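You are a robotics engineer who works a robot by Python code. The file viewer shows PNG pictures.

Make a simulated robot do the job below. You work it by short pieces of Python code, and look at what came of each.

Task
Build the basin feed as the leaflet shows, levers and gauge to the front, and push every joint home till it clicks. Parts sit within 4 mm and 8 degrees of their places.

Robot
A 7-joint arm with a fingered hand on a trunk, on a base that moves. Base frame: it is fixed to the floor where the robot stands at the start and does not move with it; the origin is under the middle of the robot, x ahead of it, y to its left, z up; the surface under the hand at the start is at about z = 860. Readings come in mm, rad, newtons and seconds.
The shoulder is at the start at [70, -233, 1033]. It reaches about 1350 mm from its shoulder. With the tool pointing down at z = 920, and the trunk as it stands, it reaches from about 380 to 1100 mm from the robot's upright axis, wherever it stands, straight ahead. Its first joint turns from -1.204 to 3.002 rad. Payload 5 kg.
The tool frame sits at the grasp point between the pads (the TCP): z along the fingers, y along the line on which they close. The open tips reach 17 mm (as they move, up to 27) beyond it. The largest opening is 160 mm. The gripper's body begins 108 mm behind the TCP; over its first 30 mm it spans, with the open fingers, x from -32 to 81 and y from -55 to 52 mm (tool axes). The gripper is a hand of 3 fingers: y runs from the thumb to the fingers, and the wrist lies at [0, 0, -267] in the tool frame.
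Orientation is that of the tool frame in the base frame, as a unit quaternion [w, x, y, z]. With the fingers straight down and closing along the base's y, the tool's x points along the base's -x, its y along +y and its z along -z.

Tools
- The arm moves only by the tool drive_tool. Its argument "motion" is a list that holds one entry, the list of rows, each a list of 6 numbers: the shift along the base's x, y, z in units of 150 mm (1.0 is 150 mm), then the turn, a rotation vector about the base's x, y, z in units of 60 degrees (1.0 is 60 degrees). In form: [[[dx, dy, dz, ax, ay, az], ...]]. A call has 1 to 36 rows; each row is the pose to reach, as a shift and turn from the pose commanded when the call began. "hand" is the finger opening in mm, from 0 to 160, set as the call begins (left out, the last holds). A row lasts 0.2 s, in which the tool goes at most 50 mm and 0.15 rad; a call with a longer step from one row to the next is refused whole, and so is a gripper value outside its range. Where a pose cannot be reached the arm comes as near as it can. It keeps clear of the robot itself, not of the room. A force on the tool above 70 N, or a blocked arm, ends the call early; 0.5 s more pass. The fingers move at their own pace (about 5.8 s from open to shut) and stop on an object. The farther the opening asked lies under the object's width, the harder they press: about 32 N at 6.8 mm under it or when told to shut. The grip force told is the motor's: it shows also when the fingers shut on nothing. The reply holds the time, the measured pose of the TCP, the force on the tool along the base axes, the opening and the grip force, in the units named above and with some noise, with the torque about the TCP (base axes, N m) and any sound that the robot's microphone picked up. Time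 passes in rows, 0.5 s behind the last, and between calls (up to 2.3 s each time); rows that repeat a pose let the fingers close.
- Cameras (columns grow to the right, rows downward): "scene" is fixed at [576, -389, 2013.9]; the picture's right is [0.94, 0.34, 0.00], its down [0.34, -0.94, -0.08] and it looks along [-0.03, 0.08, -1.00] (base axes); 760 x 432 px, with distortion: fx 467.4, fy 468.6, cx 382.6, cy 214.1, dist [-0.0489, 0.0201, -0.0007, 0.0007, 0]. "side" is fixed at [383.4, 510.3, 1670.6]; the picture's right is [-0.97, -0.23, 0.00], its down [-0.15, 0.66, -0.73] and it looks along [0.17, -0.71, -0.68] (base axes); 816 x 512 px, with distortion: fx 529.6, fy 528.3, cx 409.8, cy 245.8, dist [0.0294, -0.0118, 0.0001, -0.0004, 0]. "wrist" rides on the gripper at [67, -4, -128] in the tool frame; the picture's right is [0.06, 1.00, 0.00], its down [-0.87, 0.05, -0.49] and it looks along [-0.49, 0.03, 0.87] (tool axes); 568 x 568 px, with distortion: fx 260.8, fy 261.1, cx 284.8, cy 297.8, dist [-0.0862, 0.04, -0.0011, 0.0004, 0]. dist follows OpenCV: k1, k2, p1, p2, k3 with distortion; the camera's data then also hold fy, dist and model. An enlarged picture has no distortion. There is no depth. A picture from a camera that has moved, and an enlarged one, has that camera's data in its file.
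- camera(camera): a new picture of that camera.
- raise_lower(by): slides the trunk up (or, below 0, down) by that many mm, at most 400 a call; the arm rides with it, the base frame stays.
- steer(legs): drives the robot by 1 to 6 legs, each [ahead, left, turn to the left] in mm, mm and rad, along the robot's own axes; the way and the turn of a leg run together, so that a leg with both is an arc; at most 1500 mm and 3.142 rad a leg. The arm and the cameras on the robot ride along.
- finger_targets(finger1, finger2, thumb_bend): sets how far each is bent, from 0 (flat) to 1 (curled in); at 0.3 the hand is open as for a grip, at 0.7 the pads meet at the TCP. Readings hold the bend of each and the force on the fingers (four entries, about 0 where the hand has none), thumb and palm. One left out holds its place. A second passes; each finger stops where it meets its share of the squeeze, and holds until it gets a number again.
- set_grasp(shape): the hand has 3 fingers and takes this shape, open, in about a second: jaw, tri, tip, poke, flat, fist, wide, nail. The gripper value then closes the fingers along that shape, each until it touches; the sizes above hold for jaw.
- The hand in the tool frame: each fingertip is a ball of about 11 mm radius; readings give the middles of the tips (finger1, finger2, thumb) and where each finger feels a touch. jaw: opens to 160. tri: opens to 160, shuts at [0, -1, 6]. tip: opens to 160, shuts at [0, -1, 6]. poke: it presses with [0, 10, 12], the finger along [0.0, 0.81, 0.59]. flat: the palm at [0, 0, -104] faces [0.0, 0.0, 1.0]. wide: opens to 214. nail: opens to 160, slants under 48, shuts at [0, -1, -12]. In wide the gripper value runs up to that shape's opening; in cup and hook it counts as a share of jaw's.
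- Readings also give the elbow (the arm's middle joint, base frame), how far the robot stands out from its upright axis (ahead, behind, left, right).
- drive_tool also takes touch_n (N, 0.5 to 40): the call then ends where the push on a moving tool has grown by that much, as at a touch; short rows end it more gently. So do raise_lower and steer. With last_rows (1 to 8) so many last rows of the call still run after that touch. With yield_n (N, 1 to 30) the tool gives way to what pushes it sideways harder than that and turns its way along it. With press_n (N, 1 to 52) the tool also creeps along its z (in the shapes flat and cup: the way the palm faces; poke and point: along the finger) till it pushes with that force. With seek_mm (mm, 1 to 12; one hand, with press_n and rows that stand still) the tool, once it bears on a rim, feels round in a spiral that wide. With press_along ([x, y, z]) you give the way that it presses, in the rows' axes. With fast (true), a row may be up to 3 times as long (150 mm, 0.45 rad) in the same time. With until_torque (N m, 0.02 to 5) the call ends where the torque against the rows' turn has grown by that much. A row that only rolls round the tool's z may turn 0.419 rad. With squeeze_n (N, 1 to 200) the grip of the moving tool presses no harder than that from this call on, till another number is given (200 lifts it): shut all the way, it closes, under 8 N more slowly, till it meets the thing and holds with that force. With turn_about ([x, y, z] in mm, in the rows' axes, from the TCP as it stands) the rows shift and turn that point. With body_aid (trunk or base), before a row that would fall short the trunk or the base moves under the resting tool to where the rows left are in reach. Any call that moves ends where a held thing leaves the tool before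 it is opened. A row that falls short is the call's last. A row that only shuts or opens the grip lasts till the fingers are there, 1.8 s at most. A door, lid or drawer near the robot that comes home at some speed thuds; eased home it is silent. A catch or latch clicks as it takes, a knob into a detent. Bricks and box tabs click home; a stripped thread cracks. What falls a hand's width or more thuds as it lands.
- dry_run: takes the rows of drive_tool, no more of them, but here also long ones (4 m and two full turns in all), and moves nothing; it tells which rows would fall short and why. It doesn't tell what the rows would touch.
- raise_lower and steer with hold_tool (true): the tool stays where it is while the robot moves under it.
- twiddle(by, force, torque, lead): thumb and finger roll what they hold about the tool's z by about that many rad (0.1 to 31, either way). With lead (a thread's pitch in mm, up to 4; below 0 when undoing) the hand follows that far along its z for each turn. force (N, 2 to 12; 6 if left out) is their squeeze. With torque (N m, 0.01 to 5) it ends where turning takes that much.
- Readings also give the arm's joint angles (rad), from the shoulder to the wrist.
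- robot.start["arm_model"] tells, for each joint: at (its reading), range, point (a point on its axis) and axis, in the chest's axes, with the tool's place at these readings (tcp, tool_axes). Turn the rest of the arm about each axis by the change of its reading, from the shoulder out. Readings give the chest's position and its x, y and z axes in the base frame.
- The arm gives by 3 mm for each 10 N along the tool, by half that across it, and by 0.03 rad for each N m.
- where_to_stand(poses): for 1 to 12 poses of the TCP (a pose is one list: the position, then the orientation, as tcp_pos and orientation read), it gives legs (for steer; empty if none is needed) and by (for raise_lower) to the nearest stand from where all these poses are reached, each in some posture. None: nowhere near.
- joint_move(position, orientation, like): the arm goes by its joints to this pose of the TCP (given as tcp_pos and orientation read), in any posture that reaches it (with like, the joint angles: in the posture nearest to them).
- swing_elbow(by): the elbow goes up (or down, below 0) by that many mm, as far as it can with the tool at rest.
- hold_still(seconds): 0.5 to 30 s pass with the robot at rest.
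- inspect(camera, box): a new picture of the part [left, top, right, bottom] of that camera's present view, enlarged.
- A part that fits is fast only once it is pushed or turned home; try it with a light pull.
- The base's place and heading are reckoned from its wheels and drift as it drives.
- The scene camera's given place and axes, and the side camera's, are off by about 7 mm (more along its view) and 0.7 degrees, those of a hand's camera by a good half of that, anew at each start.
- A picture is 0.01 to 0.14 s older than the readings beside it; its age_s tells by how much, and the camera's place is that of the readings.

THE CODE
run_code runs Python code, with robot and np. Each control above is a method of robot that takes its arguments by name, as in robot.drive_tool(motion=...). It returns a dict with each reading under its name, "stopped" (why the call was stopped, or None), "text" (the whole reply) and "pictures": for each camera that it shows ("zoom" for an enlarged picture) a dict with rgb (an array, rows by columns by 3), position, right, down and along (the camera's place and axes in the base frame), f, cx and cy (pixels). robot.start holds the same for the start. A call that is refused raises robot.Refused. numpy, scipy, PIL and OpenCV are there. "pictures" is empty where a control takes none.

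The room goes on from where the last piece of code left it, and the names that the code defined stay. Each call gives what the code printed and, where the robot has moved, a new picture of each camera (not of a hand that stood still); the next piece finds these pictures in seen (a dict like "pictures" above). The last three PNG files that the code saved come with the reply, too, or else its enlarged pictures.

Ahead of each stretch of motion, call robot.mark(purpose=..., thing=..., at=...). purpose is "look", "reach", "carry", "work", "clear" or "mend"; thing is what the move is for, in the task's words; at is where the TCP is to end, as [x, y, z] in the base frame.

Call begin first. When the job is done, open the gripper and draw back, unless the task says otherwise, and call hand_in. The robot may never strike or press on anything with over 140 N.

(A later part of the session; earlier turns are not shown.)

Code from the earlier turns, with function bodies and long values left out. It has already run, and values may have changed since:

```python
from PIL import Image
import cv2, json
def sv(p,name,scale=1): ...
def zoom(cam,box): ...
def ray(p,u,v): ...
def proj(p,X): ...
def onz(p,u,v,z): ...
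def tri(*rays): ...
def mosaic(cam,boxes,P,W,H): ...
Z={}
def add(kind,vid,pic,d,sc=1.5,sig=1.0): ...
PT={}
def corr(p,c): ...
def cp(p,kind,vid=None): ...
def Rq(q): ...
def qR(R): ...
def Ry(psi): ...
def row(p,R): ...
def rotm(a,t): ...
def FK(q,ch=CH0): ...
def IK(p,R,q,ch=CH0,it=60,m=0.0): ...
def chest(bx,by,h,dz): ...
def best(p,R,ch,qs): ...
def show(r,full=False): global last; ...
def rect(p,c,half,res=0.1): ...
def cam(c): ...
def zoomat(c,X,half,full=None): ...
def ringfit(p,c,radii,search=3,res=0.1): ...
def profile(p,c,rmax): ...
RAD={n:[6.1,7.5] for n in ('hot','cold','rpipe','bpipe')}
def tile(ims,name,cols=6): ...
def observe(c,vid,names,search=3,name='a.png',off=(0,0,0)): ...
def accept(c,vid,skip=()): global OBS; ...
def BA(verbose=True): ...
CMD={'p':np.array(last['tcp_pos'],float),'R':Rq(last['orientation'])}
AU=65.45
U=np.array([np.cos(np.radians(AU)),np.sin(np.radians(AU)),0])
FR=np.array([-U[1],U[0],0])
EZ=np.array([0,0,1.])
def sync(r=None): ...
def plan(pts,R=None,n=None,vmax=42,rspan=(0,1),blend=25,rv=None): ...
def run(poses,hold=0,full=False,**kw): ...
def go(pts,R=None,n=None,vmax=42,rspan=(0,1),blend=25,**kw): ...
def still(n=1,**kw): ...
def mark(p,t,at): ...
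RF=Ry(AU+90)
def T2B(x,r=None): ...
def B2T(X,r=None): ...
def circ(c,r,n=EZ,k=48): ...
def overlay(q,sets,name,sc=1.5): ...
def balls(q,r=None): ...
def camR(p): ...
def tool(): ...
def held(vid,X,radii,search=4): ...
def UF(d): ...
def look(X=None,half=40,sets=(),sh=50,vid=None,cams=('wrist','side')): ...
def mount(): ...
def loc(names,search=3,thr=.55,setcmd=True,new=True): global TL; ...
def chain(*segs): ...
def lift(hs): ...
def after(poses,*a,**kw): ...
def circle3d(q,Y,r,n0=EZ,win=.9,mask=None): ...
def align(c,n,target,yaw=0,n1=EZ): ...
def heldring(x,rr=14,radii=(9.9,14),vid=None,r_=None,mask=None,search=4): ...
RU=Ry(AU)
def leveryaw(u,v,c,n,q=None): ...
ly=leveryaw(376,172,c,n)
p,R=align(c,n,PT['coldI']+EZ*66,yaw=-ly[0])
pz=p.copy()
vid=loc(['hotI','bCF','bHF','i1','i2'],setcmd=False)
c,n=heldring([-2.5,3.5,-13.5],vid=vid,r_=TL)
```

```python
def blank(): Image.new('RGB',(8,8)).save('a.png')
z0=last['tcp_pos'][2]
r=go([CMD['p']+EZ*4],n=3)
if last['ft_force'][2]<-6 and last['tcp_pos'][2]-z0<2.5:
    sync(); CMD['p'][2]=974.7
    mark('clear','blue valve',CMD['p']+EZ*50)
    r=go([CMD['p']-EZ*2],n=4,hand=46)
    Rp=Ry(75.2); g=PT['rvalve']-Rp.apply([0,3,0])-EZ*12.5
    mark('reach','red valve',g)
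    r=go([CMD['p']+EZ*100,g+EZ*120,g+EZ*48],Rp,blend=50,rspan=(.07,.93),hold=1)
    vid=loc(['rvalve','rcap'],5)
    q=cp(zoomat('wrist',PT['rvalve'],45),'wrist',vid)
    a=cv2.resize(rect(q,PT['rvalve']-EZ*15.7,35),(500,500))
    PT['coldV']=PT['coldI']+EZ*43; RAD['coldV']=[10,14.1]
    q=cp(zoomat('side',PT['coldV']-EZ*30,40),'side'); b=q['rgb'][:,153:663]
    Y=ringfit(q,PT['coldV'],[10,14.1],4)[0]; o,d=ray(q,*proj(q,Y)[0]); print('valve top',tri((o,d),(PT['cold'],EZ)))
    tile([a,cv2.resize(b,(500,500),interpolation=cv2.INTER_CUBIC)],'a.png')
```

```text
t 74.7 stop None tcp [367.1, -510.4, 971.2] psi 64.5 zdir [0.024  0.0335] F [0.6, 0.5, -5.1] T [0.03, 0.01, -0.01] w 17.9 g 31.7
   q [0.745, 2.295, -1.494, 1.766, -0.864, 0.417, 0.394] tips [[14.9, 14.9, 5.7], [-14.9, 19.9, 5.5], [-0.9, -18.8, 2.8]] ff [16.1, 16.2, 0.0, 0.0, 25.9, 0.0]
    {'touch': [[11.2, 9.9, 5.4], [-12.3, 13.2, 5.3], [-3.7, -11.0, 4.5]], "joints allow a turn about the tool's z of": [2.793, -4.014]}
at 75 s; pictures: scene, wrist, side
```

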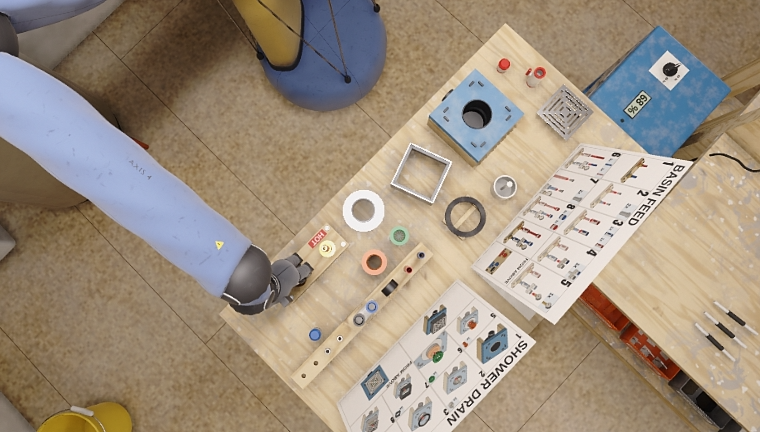

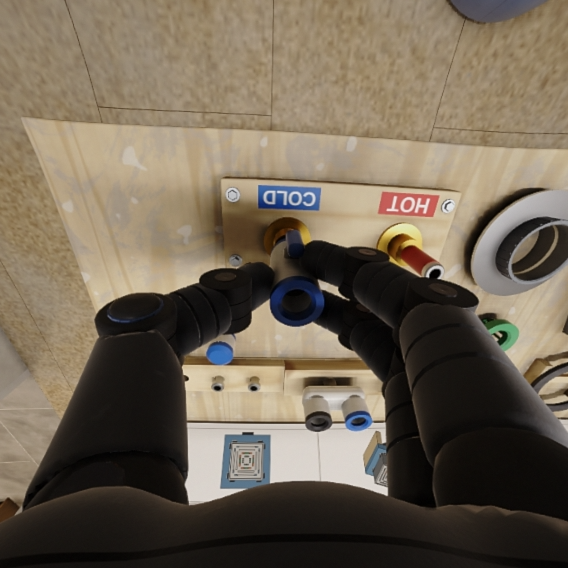

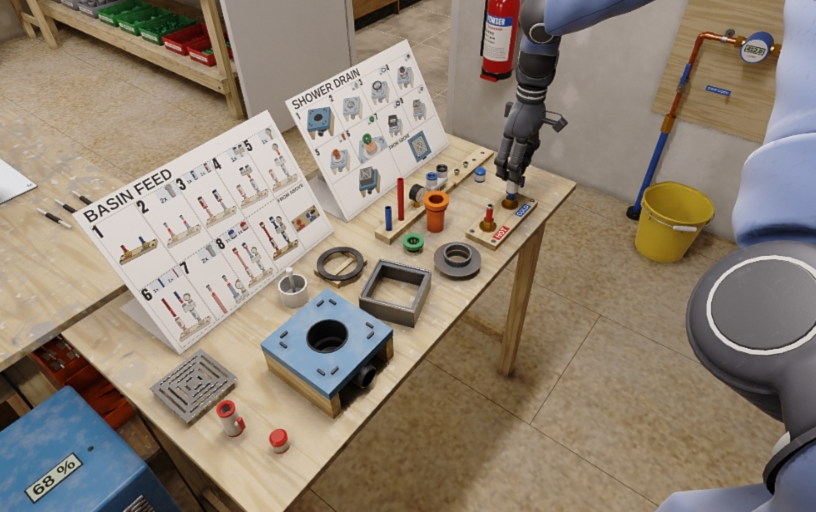

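```python
sync(); CMD['p'][2]=973
mark('clear','blue valve',CMD['p']+EZ*50)
r=still(3,hand=46)
Rp=Ry(75.2); g=PT['rvalve']-Rp.apply([0,3,0])-EZ*12.5
mark('reach','red valve',g)
r=go([CMD['p']+EZ*100,g+EZ*120,g+EZ*48],Rp,blend=50,rspan=(.07,.93),hold=1)
vid=loc(['rvalve','rcap'],5)
q=cp(zoomat('wrist',PT['rvalve'],45),'wrist',vid)
a=cv2.resize(rect(q,PT['rvalve']-EZ*15.7,35),(500,500))
PT['coldV']=PT['coldI']+EZ*43; RAD['coldV']=[10,14.1]
q=cp(zoomat('side',PT['coldV']-EZ*30,40),'side'); b=q['rgb'][:,153:663]
Y=ringfit(q,PT['coldV'],[10,14.1],4)[0]; o,d=ray(q,*proj(q,Y)[0]); print('valve top',tri((o,d),(PT['cold'],EZ)))
tile([a,cv2.resize(b,(500,500),interpolation=cv2.INTER_CUBIC)],'a.png')
```

```text
t 77.2 stop None tcp [366.9, -510.5, 970.9] psi 64.4 zdir [0.0255 0.0311] F [0.1, 0.1, -0.1] T [-0.02, 0.04, 0.02] w 45.5 g 0.2
   q [0.747, 2.295, -1.496, 1.766, -0.862, 0.417, 0.394] tips [[15.4, 32.7, 5.7], [-15.5, 33.3, 6.2], [0.0, -35.2, 5.5]] ff [0.1, 0.0, 0.0, 0.0, 0.0, 0.0]
    {'mean force': [-0.72, 0.29, -0.31], "joints allow a turn about the tool's z of": [2.793, -4.014]}
t 83.6 stop None tcp [755.5, 155.4, 964.1] psi 75.1 zdir [-0.0017  0.0022] F [0.1, -0.3, 0.2] T [0.01, -0.04, 0.01] w 45.5 g 0.1
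   q [-0.764, 2.304, 0.41, 2.009, -0.92, 0.258, 1.52] tips [[15.4, 32.7, 5.7], [-15.5, 33.3, 6.2], [0.0, -35.2, 5.5]] ff [0.0, 0.0, 0.0, 0.1, 0.1, 0.0]
    {"joints allow a turn about the tool's z of": [1.571, -4.538]}
view 17  rvalve[-2.7 -0.1]0.76 rcap[-2.5 -0.1]0.98
 loc [757.6 156.9 963.5] cmd [757.2 153.4 961.7] rot err [ 0.0046  0.0018 -0.0043] cost 5.5
valve top (array([ 370.01925972, -506.70042908,  984.02492743]), [0.4, 0.4])
at 84 s; pictures: scene, wrist, side, a.png
```

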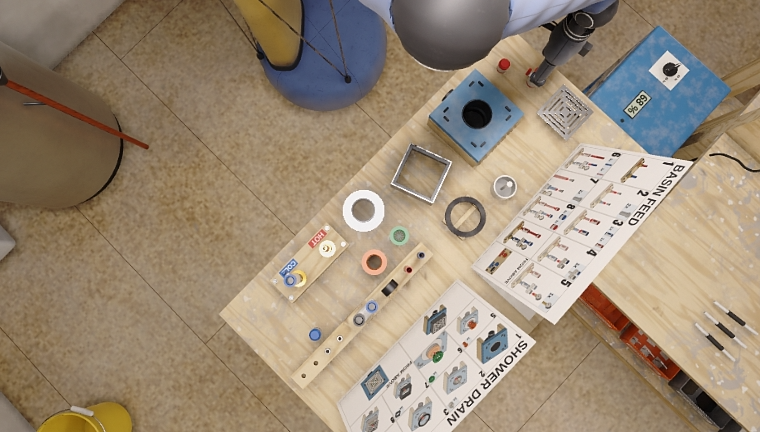

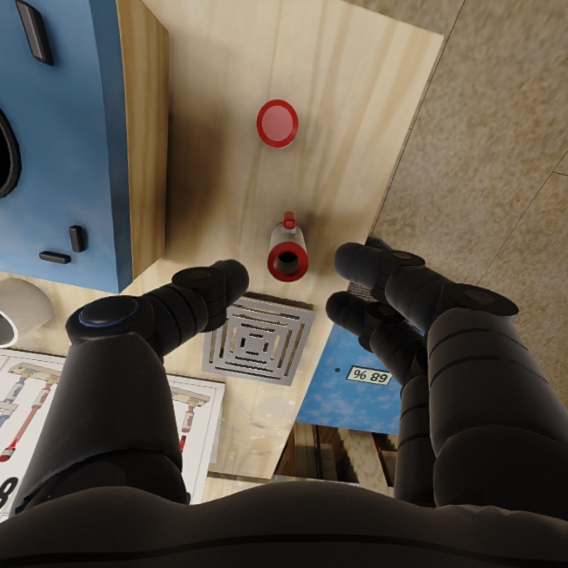

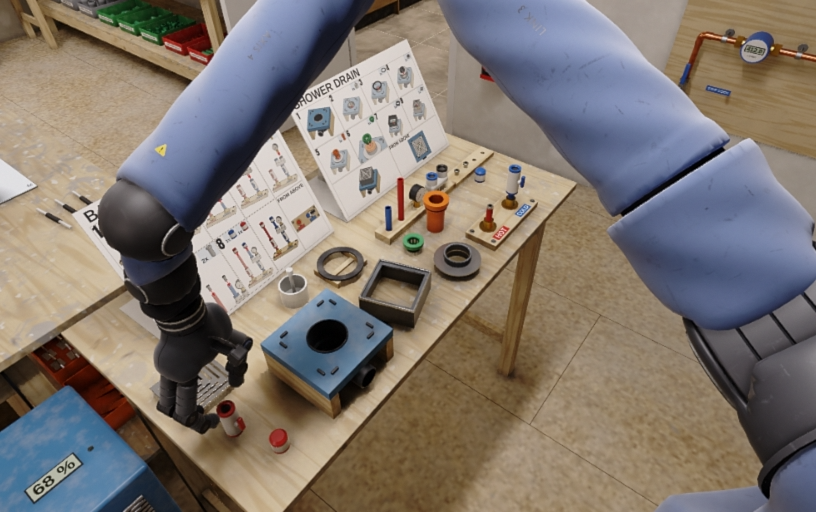

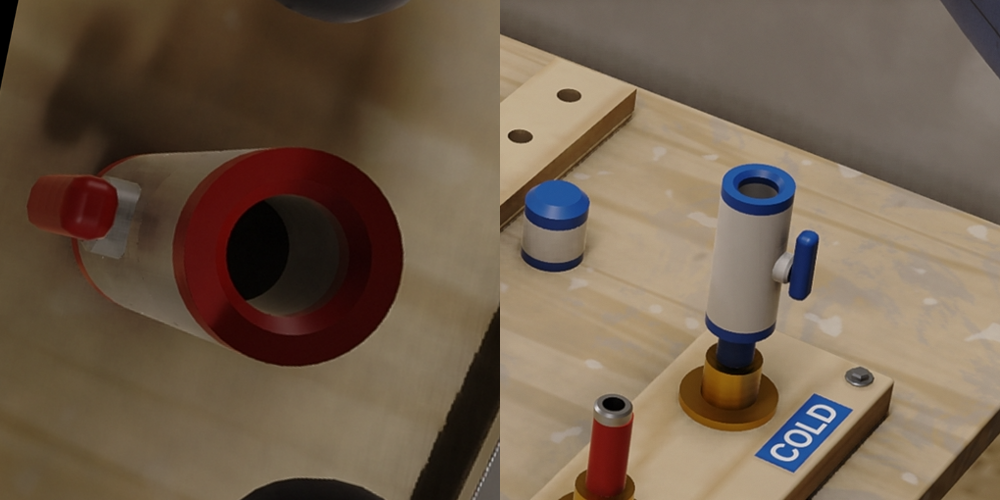

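```python
PT['coldV']=np.array([369.8,-506.7,984.0])
r=go([g+EZ*25,g],Rp,n=7,blend=10)
r=still(6,hand=0,squeeze_n=28)
assert 14<last['width']<24 and min(last['finger forces'][0],last['finger forces'][1])>6
tgt=PT['hotI']+EZ*65-RU.apply([-1.5,2,0])
mark('carry','red valve to the hot stub',tgt-EZ*34)
r=go([CMD['p']+EZ*130,tgt+EZ*40,tgt],RU,blend=50,rspan=(.1,.9),hold=1)
vid=loc(['coldV','bCF','bCB','bHF','bHB','orange','mblue','bpipe'])
c,n=heldring([-2,3.5,-12.5],vid=vid,r_=TL);c2,n2=heldring([-2,3.5,-12.5],9.9,vid=vid,r_=TL)
print('top',UF(c-PT['hotI']),'bottom',UF(c-n*66-PT['hotI']))
look(c-EZ*40,30,[circ(c,14,n),circ(c-n*66,13.6,n),circ(PT['hotI'],4.25,k=16)],45,vid)
```

```text
t 85.2 stop None tcp [757.5, 151.4, 912.1] psi 75.4 zdir [-0.005  -0.0074] F [0.7, 1.0, -0.7] T [-0.01, -0.01, -0.01] w 45.5 g 0.2
   q [-0.855, 2.313, 0.405, 1.988, -0.867, 0.197, 1.511] tips [[15.4, 32.7, 5.7], [-15.5, 33.3, 6.2], [0.0, -35.2, 5.5]] ff [0.1, 0.1, 0.1, 0.0, 0.0, 0.0]
    {"joints allow a turn about the tool's z of": [1.571, -4.538]}
t 88.3 stop None tcp [757.2, 151.3, 912.3] psi 75.4 zdir [-0.003  -0.0077] F [0.5, -0.5, 0.5] T [0.03, 0.02, 0.01] w 17.1 g 27.9
   q [-0.853, 2.313, 0.405, 1.99, -0.867, 0.197, 1.511] tips [[15.6, 21.1, 6.3], [-14.3, 17.3, 6.1], [-0.7, -18.4, 4.0]] ff [13.8, 11.0, 0.0, 0.0, 22.3, 0.0]
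    {'mean force': [0.06, 0.22, 0.12], 'touch': [[12.6, 15.1, 5.6], [-7.8, 13.9, 6.5], [2.3, -9.0, 3.3]], "joints allow a turn about the tool's z of": [1.571, -4.538]}
t 94.4 stop None tcp [405.8, -418.8, 1002.6] psi 65.8 zdir [-0.0024 -0.0015] F [-0.2, 0.4, -0.5] T [0.04, 0.04, -0.02] w 17.3 g 28.1
   q [0.559, 2.346, -1.319, 1.965, -0.801, 0.375, 0.599] tips [[15.6, 21.1, 6.3], [-14.3, 17.3, 6.1], [-0.7, -18.4, 4.0]] ff [16.3, 11.3, 0.0, 0.0, 25.0, 0.0]
    {'touch': [[11.7, 15.0, 5.8], [-8.6, 13.4, 6.6], [1.7, -8.4, 4.2]], "joints allow a turn about the tool's z of": [2.443, -3.84]}
view 18  coldV[-1.   0.7]0.75 bCF[-1.8  0.9]0.68 bCB[-3.  -0.7]0.20 bHF[-2.   0.6]1.00 bHB[3.  0.3]0.11 orange[-2.1  0.6]0.59 mblue[-2.2  0.9]0.77 bpipe[ 0.7 -1.7]0.06
 loc [ 406.2 -417.6 1003.7] cmd [ 409.3 -416.9 1004.9] rot err [0.0006 0.0006 0.0056] cost 14.5
ring [ 407.7 -411.7 1016.2] in tool [  1.    6.  -12.5] tilt U,F deg [ 2.6 -0.9] r 14.36 e 0.013 s 0.53
ring [ 407.7 -411.8 1016.2] in tool [  1.    5.9 -12.5] tilt U,F deg [ 2.8 -0.8] r 10.21 e 0.009 s 0.52
top [ 2.01  5.1  76.28] bottom [-0.98  6.11 10.36]
at 94 s; pictures: scene, wrist, side, a.png
```

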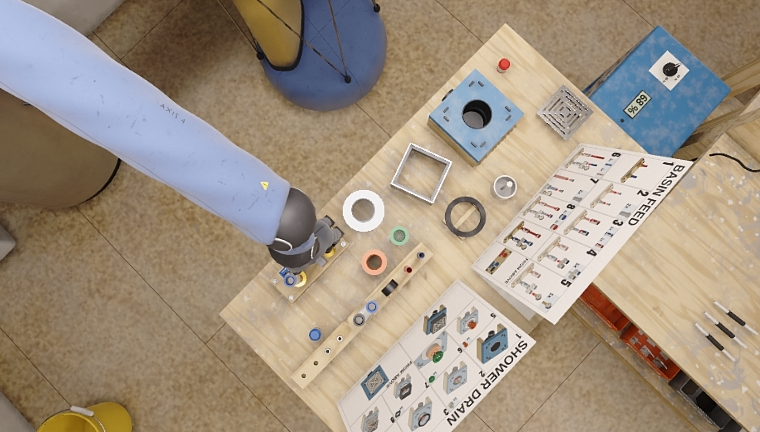

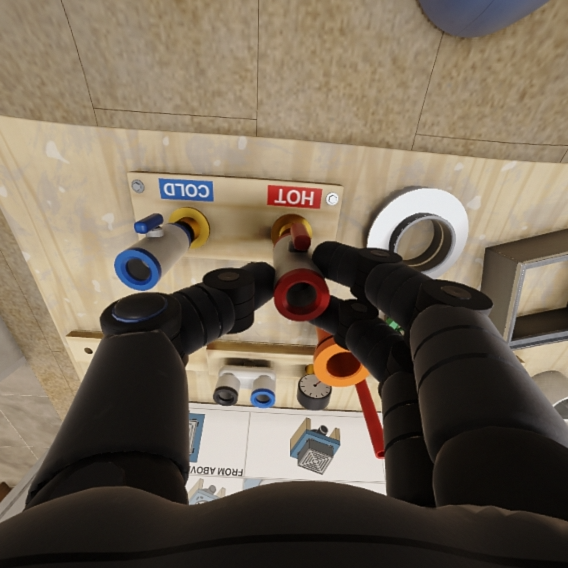

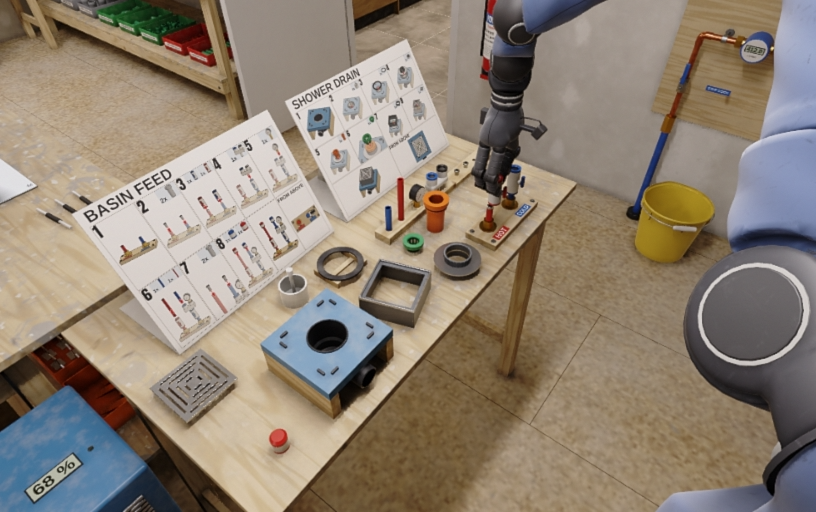

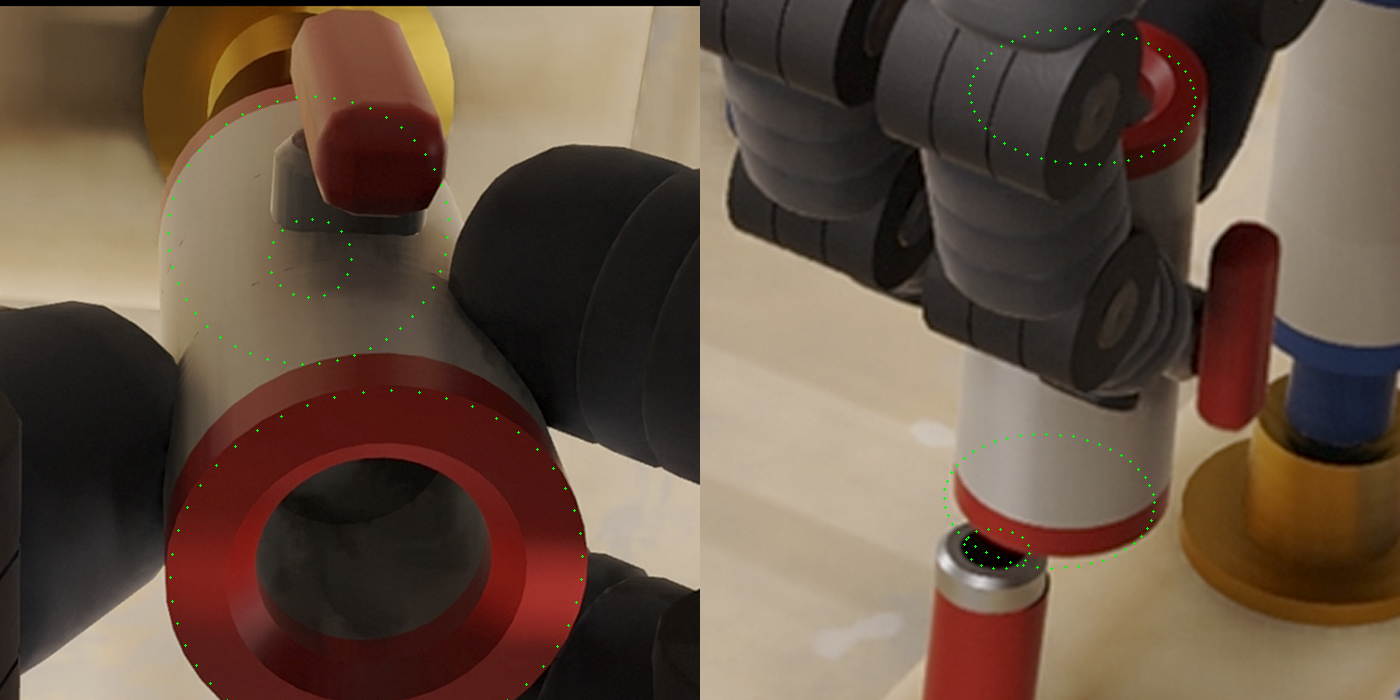

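```python
def heldring(x,rr=14.1,radii=(10,14.1),vid=None,r_=None,mask=None,search=5,true=None):
    Y=T2B(x,r_); q=cp(zoomat('wrist',Y,rr+12),'wrist',vid); Y,s,_=ringfit(q,Y,list(radii),search); c,n,rad,e=circle3d(q,Y,rr,mask=mask)
    if true: c=q['position']+(c-q['position'])*true/rad
    print('ring',c.round(1),'in tool',B2T(c,r_).round(1),'tilt U,F deg',np.degrees([n@U,n@FR]).round(1),'r',round(rad,2),'e',round(e,3),'s',round(s,2)); return c,n
c,n=heldring([1,6,-14],vid=vid,r_=TL,true=14.1)
ly=leveryaw(381,156,c,n); print(ly,'bottom',UF(c-n*66-PT['hotI']))
p,R=align(c,n,PT['hotI']+EZ*66,yaw=-ly[0]); pz=p.copy()
r=run(after(plan([p+EZ*5],R,n=4),[p-EZ*17],R,n=6),touch_n=7,hold=1)
print('depth',pz[2]-last['tcp_pos'][2])
vid=loc(['coldV','bCF','bHF','mblue'],setcmd=False)
c,n=heldring([1,6,-14],vid=vid,r_=TL,true=14.1);print('top',UF(c-PT['hotI']))
if pz[2]-last['tcp_pos'][2]>10:
    mark('work','red valve, pushed home',pz-EZ*23)
    d=PT['hotI']-c; d[2]=0
    r=go([CMD['p']+.6*d],n=3,hold=6,press_n=25,press_along=[0,0,-1],squeeze_n=32,hand=0)
    print('depth',pz[2]-last['tcp_pos'][2])
    if 'heard' in r:
        r=go([CMD['p']+EZ*15],n=5)
        print('depth',pz[2]-last['tcp_pos'][2])
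blank()
```

```text
ring [ 406.6 -411.5 1018.3] in tool [  2.1   5.7 -14.6] tilt U,F deg [ 2.6 -0.9] r 14.17 e 0.014 s 0.69
(np.float64(1.169414341526135), np.float64(23.829922542178107)) bottom [-1.2   7.3  12.44]
t 97.1 stop stopped in row 11: the force on the tool changed by as much as was asked; the commanded pose now lies on the row's line, as far along as the tool got tcp [413.0, -420.9, 975.5] psi 64.6 zdir [0.0337 0.0313] F [-1.2, 0.0, -5.0] T [-0.01, 0.04, 0.03] w 16.9 g 28.4
   q [0.599, 2.311, -1.375, 1.941, -0.754, 0.37, 0.602] tips [[15.6, 21.1, 6.3], [-14.3, 17.3, 6.1], [-0.7, -18.4, 4.0]] ff [16.8, 11.3, 0.0, 0.0, 24.2, 0.0]
    {'touch': [[11.6, 15.2, 6.3], [-8.0, 13.1, 5.9], [2.2, -8.6, 4.2]], "joints allow a turn about the tool's z of": [2.443, -4.014], 'stopped in row 11': "the force on the tool changed by as much as was asked; the commanded pose now lies on the row's line, as far along as the tool got"}
depth 15.632702409843205
view 19  coldV[1.5 0.5]0.54 bCF[1.1 0.3]0.67 bHF[ 0.7 -0.4]0.94 mblue[0.4 0.2]0.79
 loc [ 413.  -421.4  975.9] cmd [ 413.  -420.9  975.5] rot err [0.0004 0.001  0.0005] cost 2.6
ring [ 413.3 -416.3  990.4] in tool [  1.8   5.4 -14.3] tilt U,F deg [-0.2 -1.2] r 14.13 e 0.014 s 0.74
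top [ 0.2  -1.83 50.49]
t 99.1 stop None tcp [411.2, -422.4, 966.6] psi 64.7 zdir [0.04  0.032] F [-1.4, 0.8, 24.6] T [0.16, 0.01, 0.03] w 18.7 g 31.8
   q [0.604, 2.295, -1.395, 1.929, -0.738, 0.361, 0.599] tips [[15.4, 21.9, 6.0], [-14.7, 17.5, 4.4], [-0.2, -16.6, 2.9]] ff [22.7, 18.5, 0.1, 0.1, 34.4, 0.0]
    {'mean force': [-1.12, -0.21, 18.35], 'touch': [[10.6, 16.4, 5.0], [-10.0, 13.0, 5.6], [2.2, -8.7, 4.4]], "joints allow a turn about the tool's z of": [2.443, -4.014], 'heard': 'snap'}
depth 24.532702409843182
t 100.4 stop None tcp [412.5, -422.3, 968.9] psi 64.6 zdir [0.0352 0.029 ] F [-1.1, -1.0, -9.5] T [-0.06, 0.03, -0.03] w 18.0 g 32.2
   q [0.599, 2.304, -1.384, 1.941, -0.747, 0.36, 0.604] tips [[14.3, 22.0, 6.0], [-14.7, 17.5, 4.4], [-0.7, -16.4, 4.3]] ff [17.1, 13.9, 0.1, 0.1, 26.1, 0.1]
    {'touch': [[11.9, 16.2, 6.1], [-9.6, 13.0, 6.0], [2.4, -8.9, 3.4]], "joints allow a turn about the tool's z of": [2.443, -4.014]}
depth 22.232702409843228
at 100 s; pictures: scene, wrist, side, a.png
```

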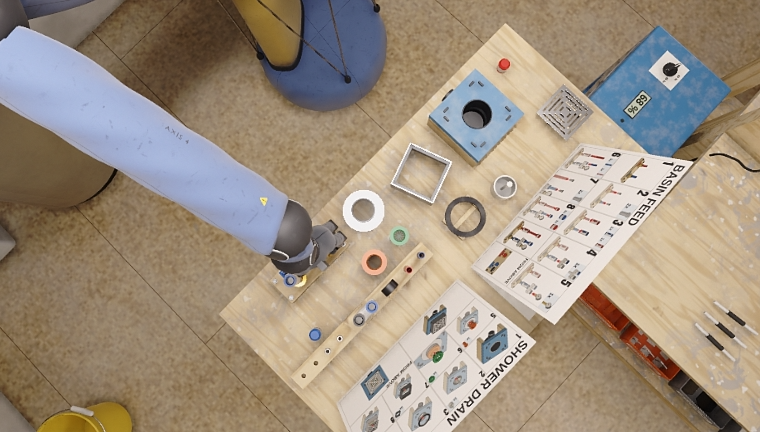

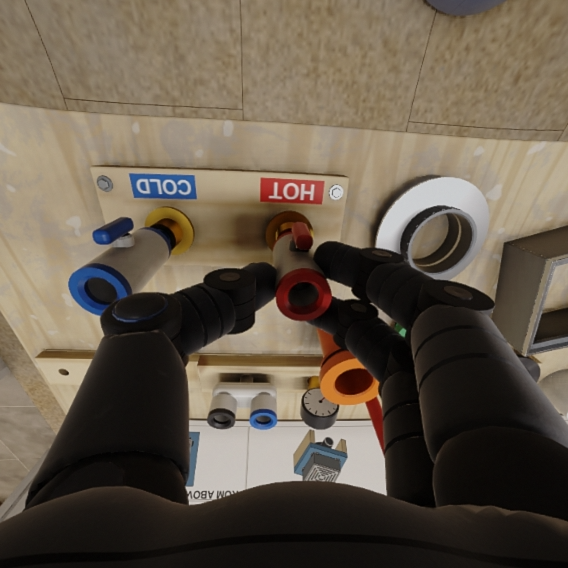

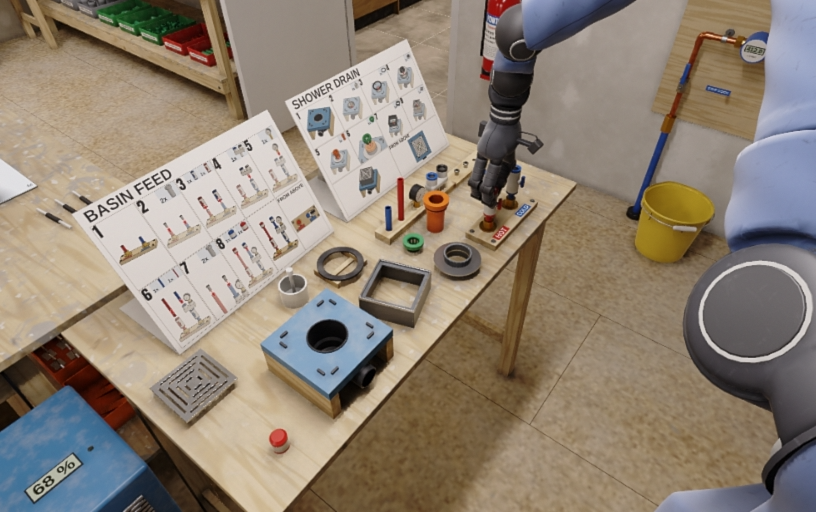

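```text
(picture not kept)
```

```python
vid=loc(['coldV','bCF','bHF','mblue','mblack','orange'],setcmd=False)
def vrect(q,c,a,b,ha,hb,res=.15):
    A,B=np.meshgrid(np.arange(-ha,ha,res),-np.arange(-hb,hb,res)); P=c+A[...,None]*a+B[...,None]*b
    uv=proj(q,P.reshape(-1,3)).astype(np.float32).reshape(*A.shape,2); im=cv2.remap(q['rgb'],uv[...,0],uv[...,1],cv2.INTER_CUBIC)
    im=(255*(im/255.)**.75).astype(np.uint8)
    for i in range(-int(ha//10),int(ha//10)+1):
        for j in range(-int(hb//10),int(hb//10)+1): cv2.circle(im,(int((ha+i*10)/res),int((hb+j*10)/res)),3 if i==j==0 else 1,(0,255,0),-1)
    return im
MC=(PT['mblue']+PT['mblack'])/2; print(MC,UF(PT['mblue']-PT['mblack']),UF(PT['rpipe']-MC),UF(PT['bpipe']-MC),UF(PT['orange']-MC))
q=cp(zoomat('wrist',MC+U*35-EZ*25,90),'wrist',vid)
a=vrect(q,np.array([*MC[:2],910])+FR*12+U*40,U,EZ,85,42,.14)
b=vrect(cp(Z['sc_rack'],'scene'),np.array([*MC[:2],915])+U*40,U,FR,85,25,.14)
Image.fromarray(np.vstack([a,b])).save('a.png')
```

```text
view 20  coldV[ 0.  -0.8]0.61 bCF[-0.7 -0.6]0.65 bHF[-0.8 -0.4]0.96 mblue[ 0.4 -0.6]0.76 mblack[ 0.3 -0.7]0.70 orange[-0.2 -0.5]0.56
 loc [ 412.3 -421.5  968.8] cmd [ 412.  -420.6  990.5] rot err [ 0.0019 -0.0021  0.0021] cost 15.0
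[ 551.28525949 -524.33344974  936.06647594] [42.14 -0.16  0.01] [140.3  -0.4  58.2] [185.41  -0.59   8.19] [98.47 66.73 10.29]
at 100 s; pictures: a.png
```

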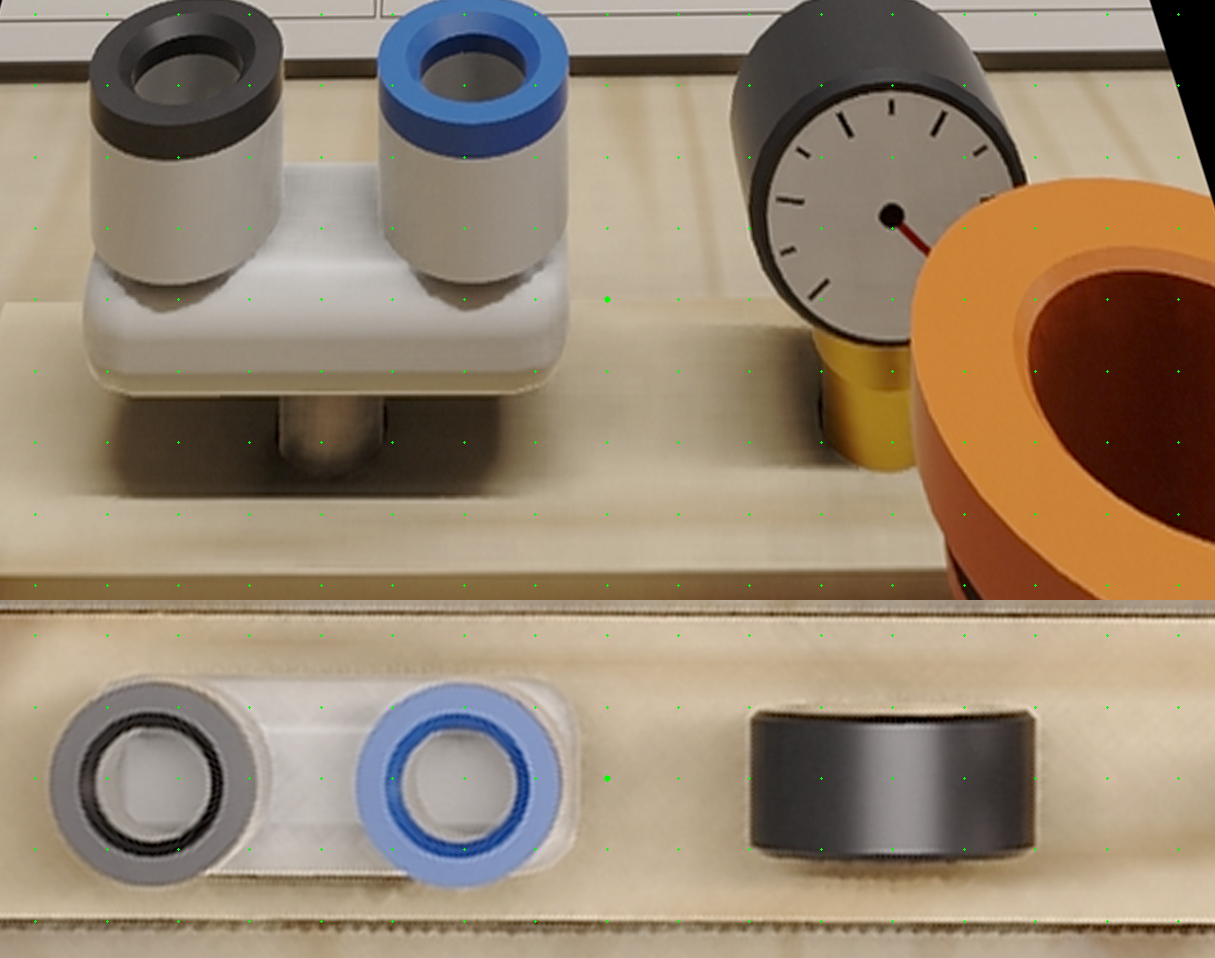

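```python
CMD['p']=TL['tcp_pos']+EZ*2.5; CMD['R']=Rq(TL['orientation'])
mark('clear','red valve',CMD['p']+EZ*50)
r=still(3,hand=46)
g=np.array([*MC[:2],910.3])
mark('reach','two-way branch',g)
r=go([CMD['p']+EZ*70,g+EZ*110,g+EZ*55],RF,blend=35,rspan=(.13,.95),hold=1)
PT['hotV']=PT['hotI']+EZ*44; RAD['hotV']=[10,14.1]
def sidez(n,axis,search=4):
    q=cp(zoomat('side',PT[n],30),'side'); Y,s,_=ringfit(q,PT[n],RAD[n],search); X,e=tri(ray(q,*proj(q,Y)[0]),(axis,EZ)); print(n,'by side camera',X.round(1),e,round(s,2)); return X
sidez('hotV',PT['hot'])
vid=loc(['mblue','mblack','i1','i2','bcap'],4)
blank()
```

```text
t 103.2 stop None tcp [412.6, -422.0, 968.6] psi 64.7 zdir [0.0357 0.0309] F [-0.9, -0.3, -0.2] T [-0.01, -0.01, -0.02] w 45.2 g 0.1
   q [0.6, 2.302, -1.388, 1.939, -0.745, 0.36, 0.604] tips [[15.0, 33.9, 5.4], [-15.4, 34.0, 6.1], [0.6, -34.1, 5.1]] ff [0.0, 0.1, 0.1, 0.0, 0.0, 0.0]
    {'mean force': [-0.1, -0.32, -0.39], "joints allow a turn about the tool's z of": [2.443, -4.014]}
t 107.5 stop None tcp [549.6, -525.0, 965.1] psi 155.1 zdir [ 0.0028 -0.0006] F [0.0, -0.2, 0.6] T [0.01, 0.02, -0.02] w 45.2 g 0.0
   q [0.058, 2.169, -1.133, 1.557, -0.508, 0.602, -0.878] tips [[15.0, 33.9, 5.4], [-15.4, 34.0, 6.1], [0.6, -34.1, 5.1]] ff [0.1, 0.0, 0.1, 0.0, 0.1, 0.1]
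    {"joints allow a turn about the tool's z of": [4.363, -2.967]}
hotV by side camera [ 412.  -415.7  983. ] [0.4, 0.4] 0.57
view 21  mblue[ 0.1 -1.2]1.08 mblack[ 0.2 -1.1]0.90 i1[ 0.3 -0.8]1.28 i2[ 0.4 -0.7]1.19 bcap[ 0.5 -0.7]0.74
 loc [ 549.9 -524.8  964.9] cmd [ 551.3 -524.3  965.3] rot err [-0.0016 -0.0015 -0.0047] cost 2.0
at 108 s; pictures: scene, wrist, side, a.png
```

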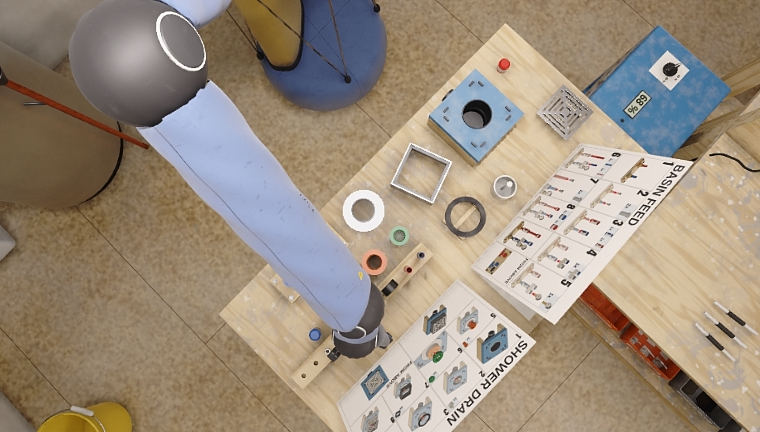

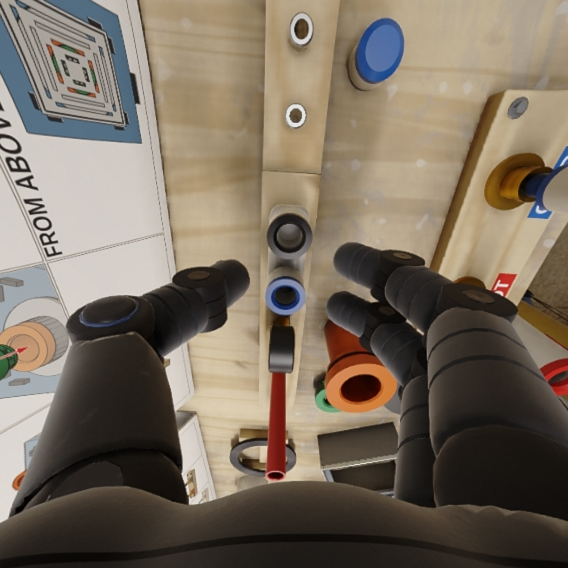

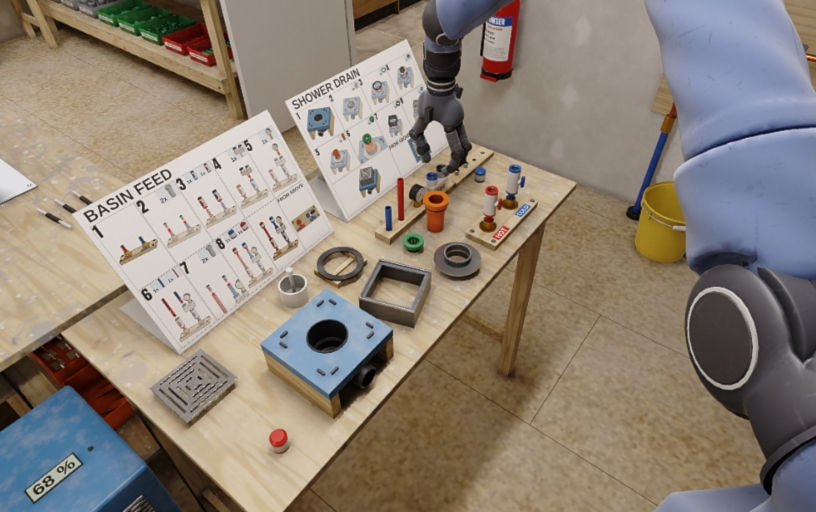

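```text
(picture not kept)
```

```python
PT['hotV']=np.array([411.7,-415.7,983.2])
r=go([g+EZ*35,g],RF,n=7,blend=10)
r=still(5,hand=0,squeeze_n=28)
vid=loc(['i1','i2'],setcmd=False)
c1,n1=heldring([21,0,-26],vid=vid,r_=TL,true=14.1);c2,n2=heldring([-21,0,-26],vid=vid,r_=TL,true=14.1); print(UF(c2-c1),UF((c1+c2)/2-MC))
look(T2B([0,0,-10],TL),40,[],50,vid)
```

```text
t 109.4 stop None tcp [552.3, -525.1, 910.8] psi 155.6 zdir [0. 0.] F [-0.1, -0.3, 0.7] T [0.04, 0.01, 0.02] w 45.2 g 0.0
   q [0.037, 2.098, -1.129, 1.534, -0.492, 0.553, -0.881] tips [[15.0, 33.9, 5.4], [-15.4, 34.0, 6.1], [0.6, -34.1, 5.1]] ff [0.1, 0.1, 0.0, 0.0, 0.1, 0.1]
    {"joints allow a turn about the tool's z of": [4.189, -2.967]}
t 111.5 stop None tcp [552.4, -525.3, 910.6] psi 155.6 zdir [0. 0.] F [0.0, 0.6, -0.3] T [0.01, 0.01, -0.02] w 23.9 g 28.2
   q [0.035, 2.098, -1.129, 1.534, -0.492, 0.552, -0.881] tips [[14.3, 22.1, 6.0], [-15.3, 22.7, 5.6], [-0.9, -21.0, 4.0]] ff [12.6, 12.7, 0.0, 0.0, 25.0, 0.0]
    {'mean force': [-0.05, 0.1, -0.01], 'touch': [[15.7, 15.1, 6.5], [-15.1, 14.8, 4.8], [0.0, -12.9, 4.0]], "joints allow a turn about the tool's z of": [4.189, -2.967]}
view 22  i1[-0.3 -0.3]1.25
 loc [ 552.6 -523.9  910.7] cmd [ 551.3 -524.3  910.3] rot err [ 0.0006 -0.0018  0.0047] cost 0.2
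ring [ 542.  -543.5  936.2] in tool [ 22.2   1.5 -25.5] tilt U,F deg [-0.7  0.9] r 14.03 e 0.014 s 0.72
ring [ 559.4 -505.1  936.8] in tool [-20.    1.5 -26.1] tilt U,F deg [-0.7  1. ] r 14.11 e 0.011 s 0.98
[42.21  0.15  0.59] [-0.21  0.55  0.4 ]
at 112 s; pictures: scene, wrist, side, a.png
```

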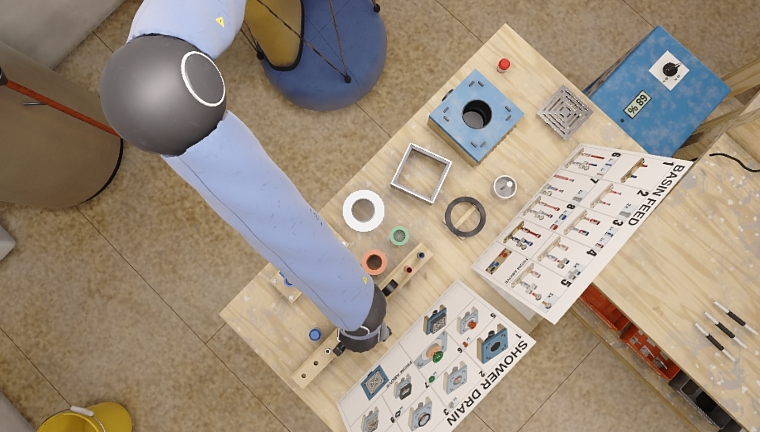

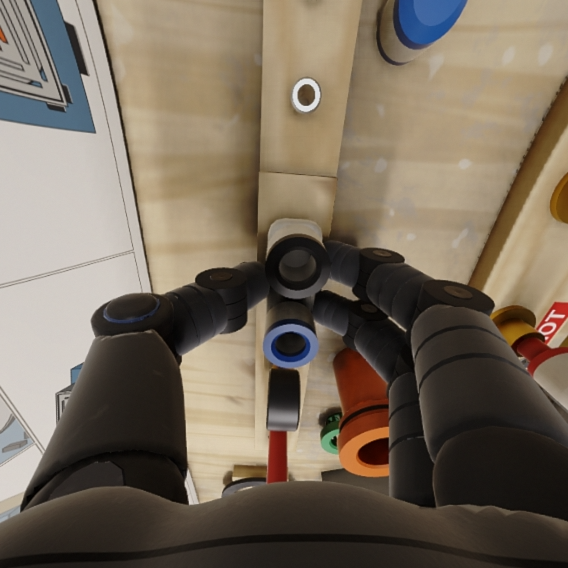

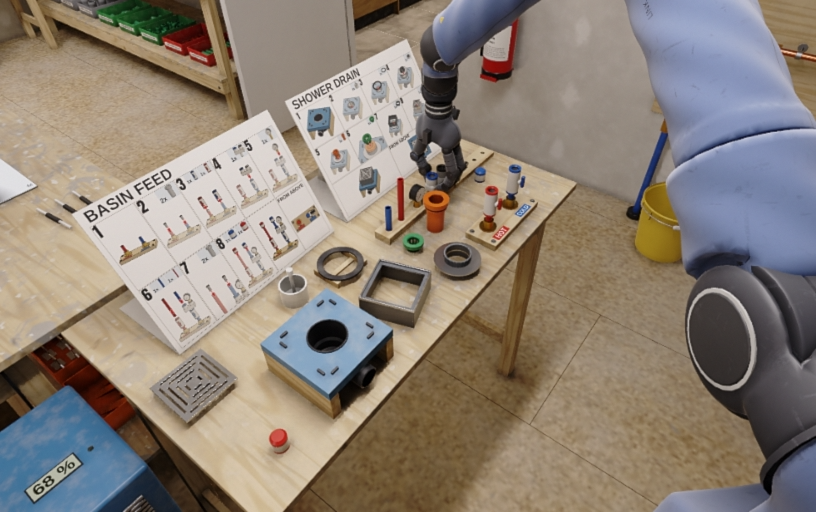

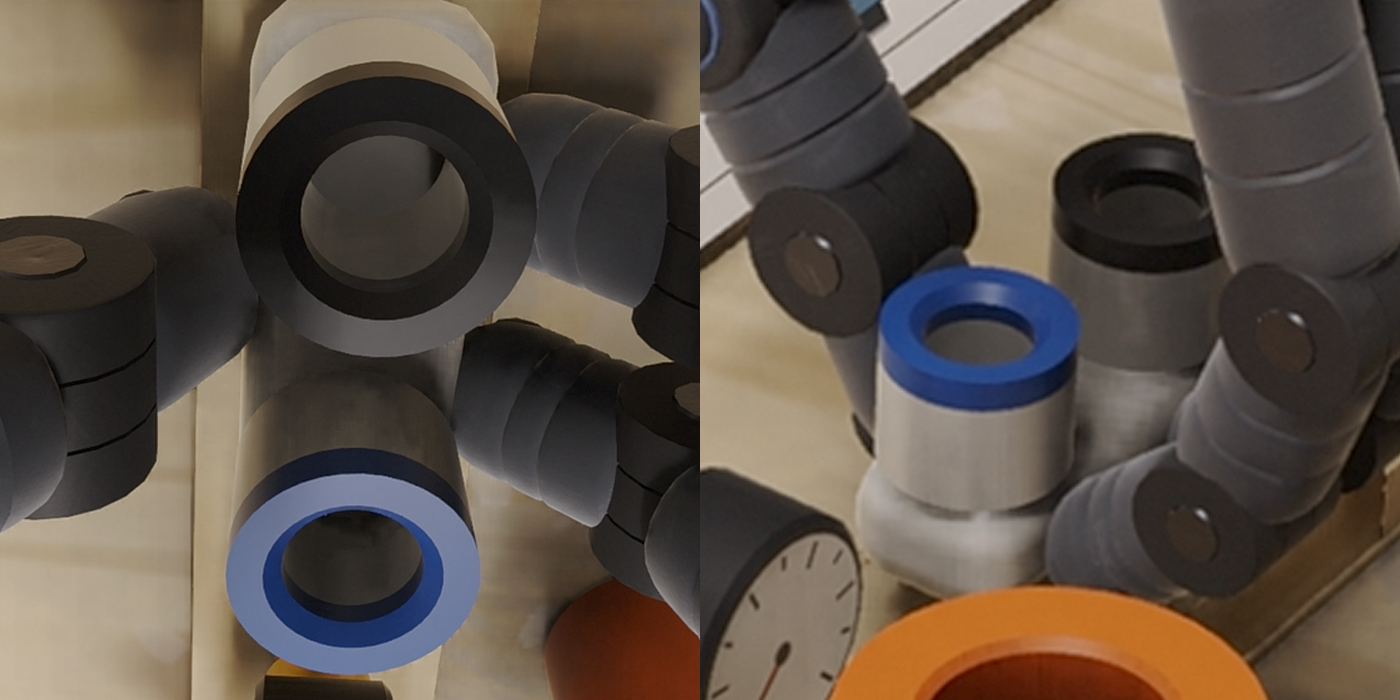

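```python
CMD['p']=np.array([552.3,-524.6,910.6])
tgt=PT['coldV']+EZ*58-RF.apply([.8,1,0])
mark('carry','two-way branch to the blue valve',tgt-EZ*33)
p0=CMD['p'].copy()
r=run(after(lift([2,7,14]),[p0+EZ*165,tgt+EZ*35,tgt],RF,blend=70),hold=1)
vid=loc(['hotV','bCF','bCB','i1','i2','bcap','orange'])
def manifold(vid,z=-26):
    c1,n1=heldring([22,1.5,z],vid=vid,r_=TL,true=14.1);c2,n2=heldring([-20,1.5,z],vid=vid,r_=TL,true=14.1); c=(c1+c2)/2; n=(n1+n2)/2; d=UF(c2-c1)
    yaw=np.degrees(np.arctan2(d[1],d[0])); print(d,'yaw',round(yaw,1),'top',UF(c-PT['coldV']),'tip',UF(c-n*72-PT['coldV'])); return c,n,yaw
c,n,yaw=manifold(vid)
look(c-EZ*45,40,[circ(c-n*72,7.5,n,24),circ(PT['coldV'],14.1),circ(c+21*U,14.1,n)],50,vid)
```

```text
t 115.5 stop None tcp [372.8, -505.1, 1045.2] psi 155.8 zdir [0. 0.] F [0.3, -0.4, 0.2] T [-0.01, 0.0, 0.02] w 24.3 g 28.2
   q [0.276, 2.424, -1.435, 1.819, -0.44, 0.585, -0.988] tips [[14.3, 22.1, 6.0], [-15.3, 22.7, 5.6], [0.3, -21.6, 4.0]] ff [13.4, 12.8, 0.0, 0.0, 26.2, 0.1]
    {'touch': [[14.4, 15.4, 5.8], [-15.7, 15.3, 5.6], [0.2, -12.5, 3.3]], "joints allow a turn about the tool's z of": [4.363, -2.443]}
view 23  hotV[-3.  -2.8]0.21 bCF[ 0.2 -1.4]0.86 bCB[ 0.1 -1.2]0.89 i1[-0.7 -0.5]0.99 i2[-0.6 -0.3]0.92 bcap[-0.3 -0.5]0.62 orange[-0.8 -2.1]0.54
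 loc [ 373.3 -505.  1045.8] cmd [ 371.  -506.4 1042. ] rot err [0.0016 0.0012 0.0023] cost 6.7
ring [ 363.  -524.6 1071.5] in tool [ 22.1   1.3 -25.7] tilt U,F deg [-0.4  0.8] r 14.06 e 0.013 s 0.85
ring [ 380.5 -486.1 1071.8] in tool [-20.1   1.3 -26. ] tilt U,F deg [-0.5  0.7] r 14.1 e 0.014 s 1.05
[42.27  0.11  0.32] yaw 0.1 top [ 2.02 -1.24 87.68] tip [ 2.57 -2.2  15.69]
at 116 s; pictures: scene, wrist, side, a.png
```

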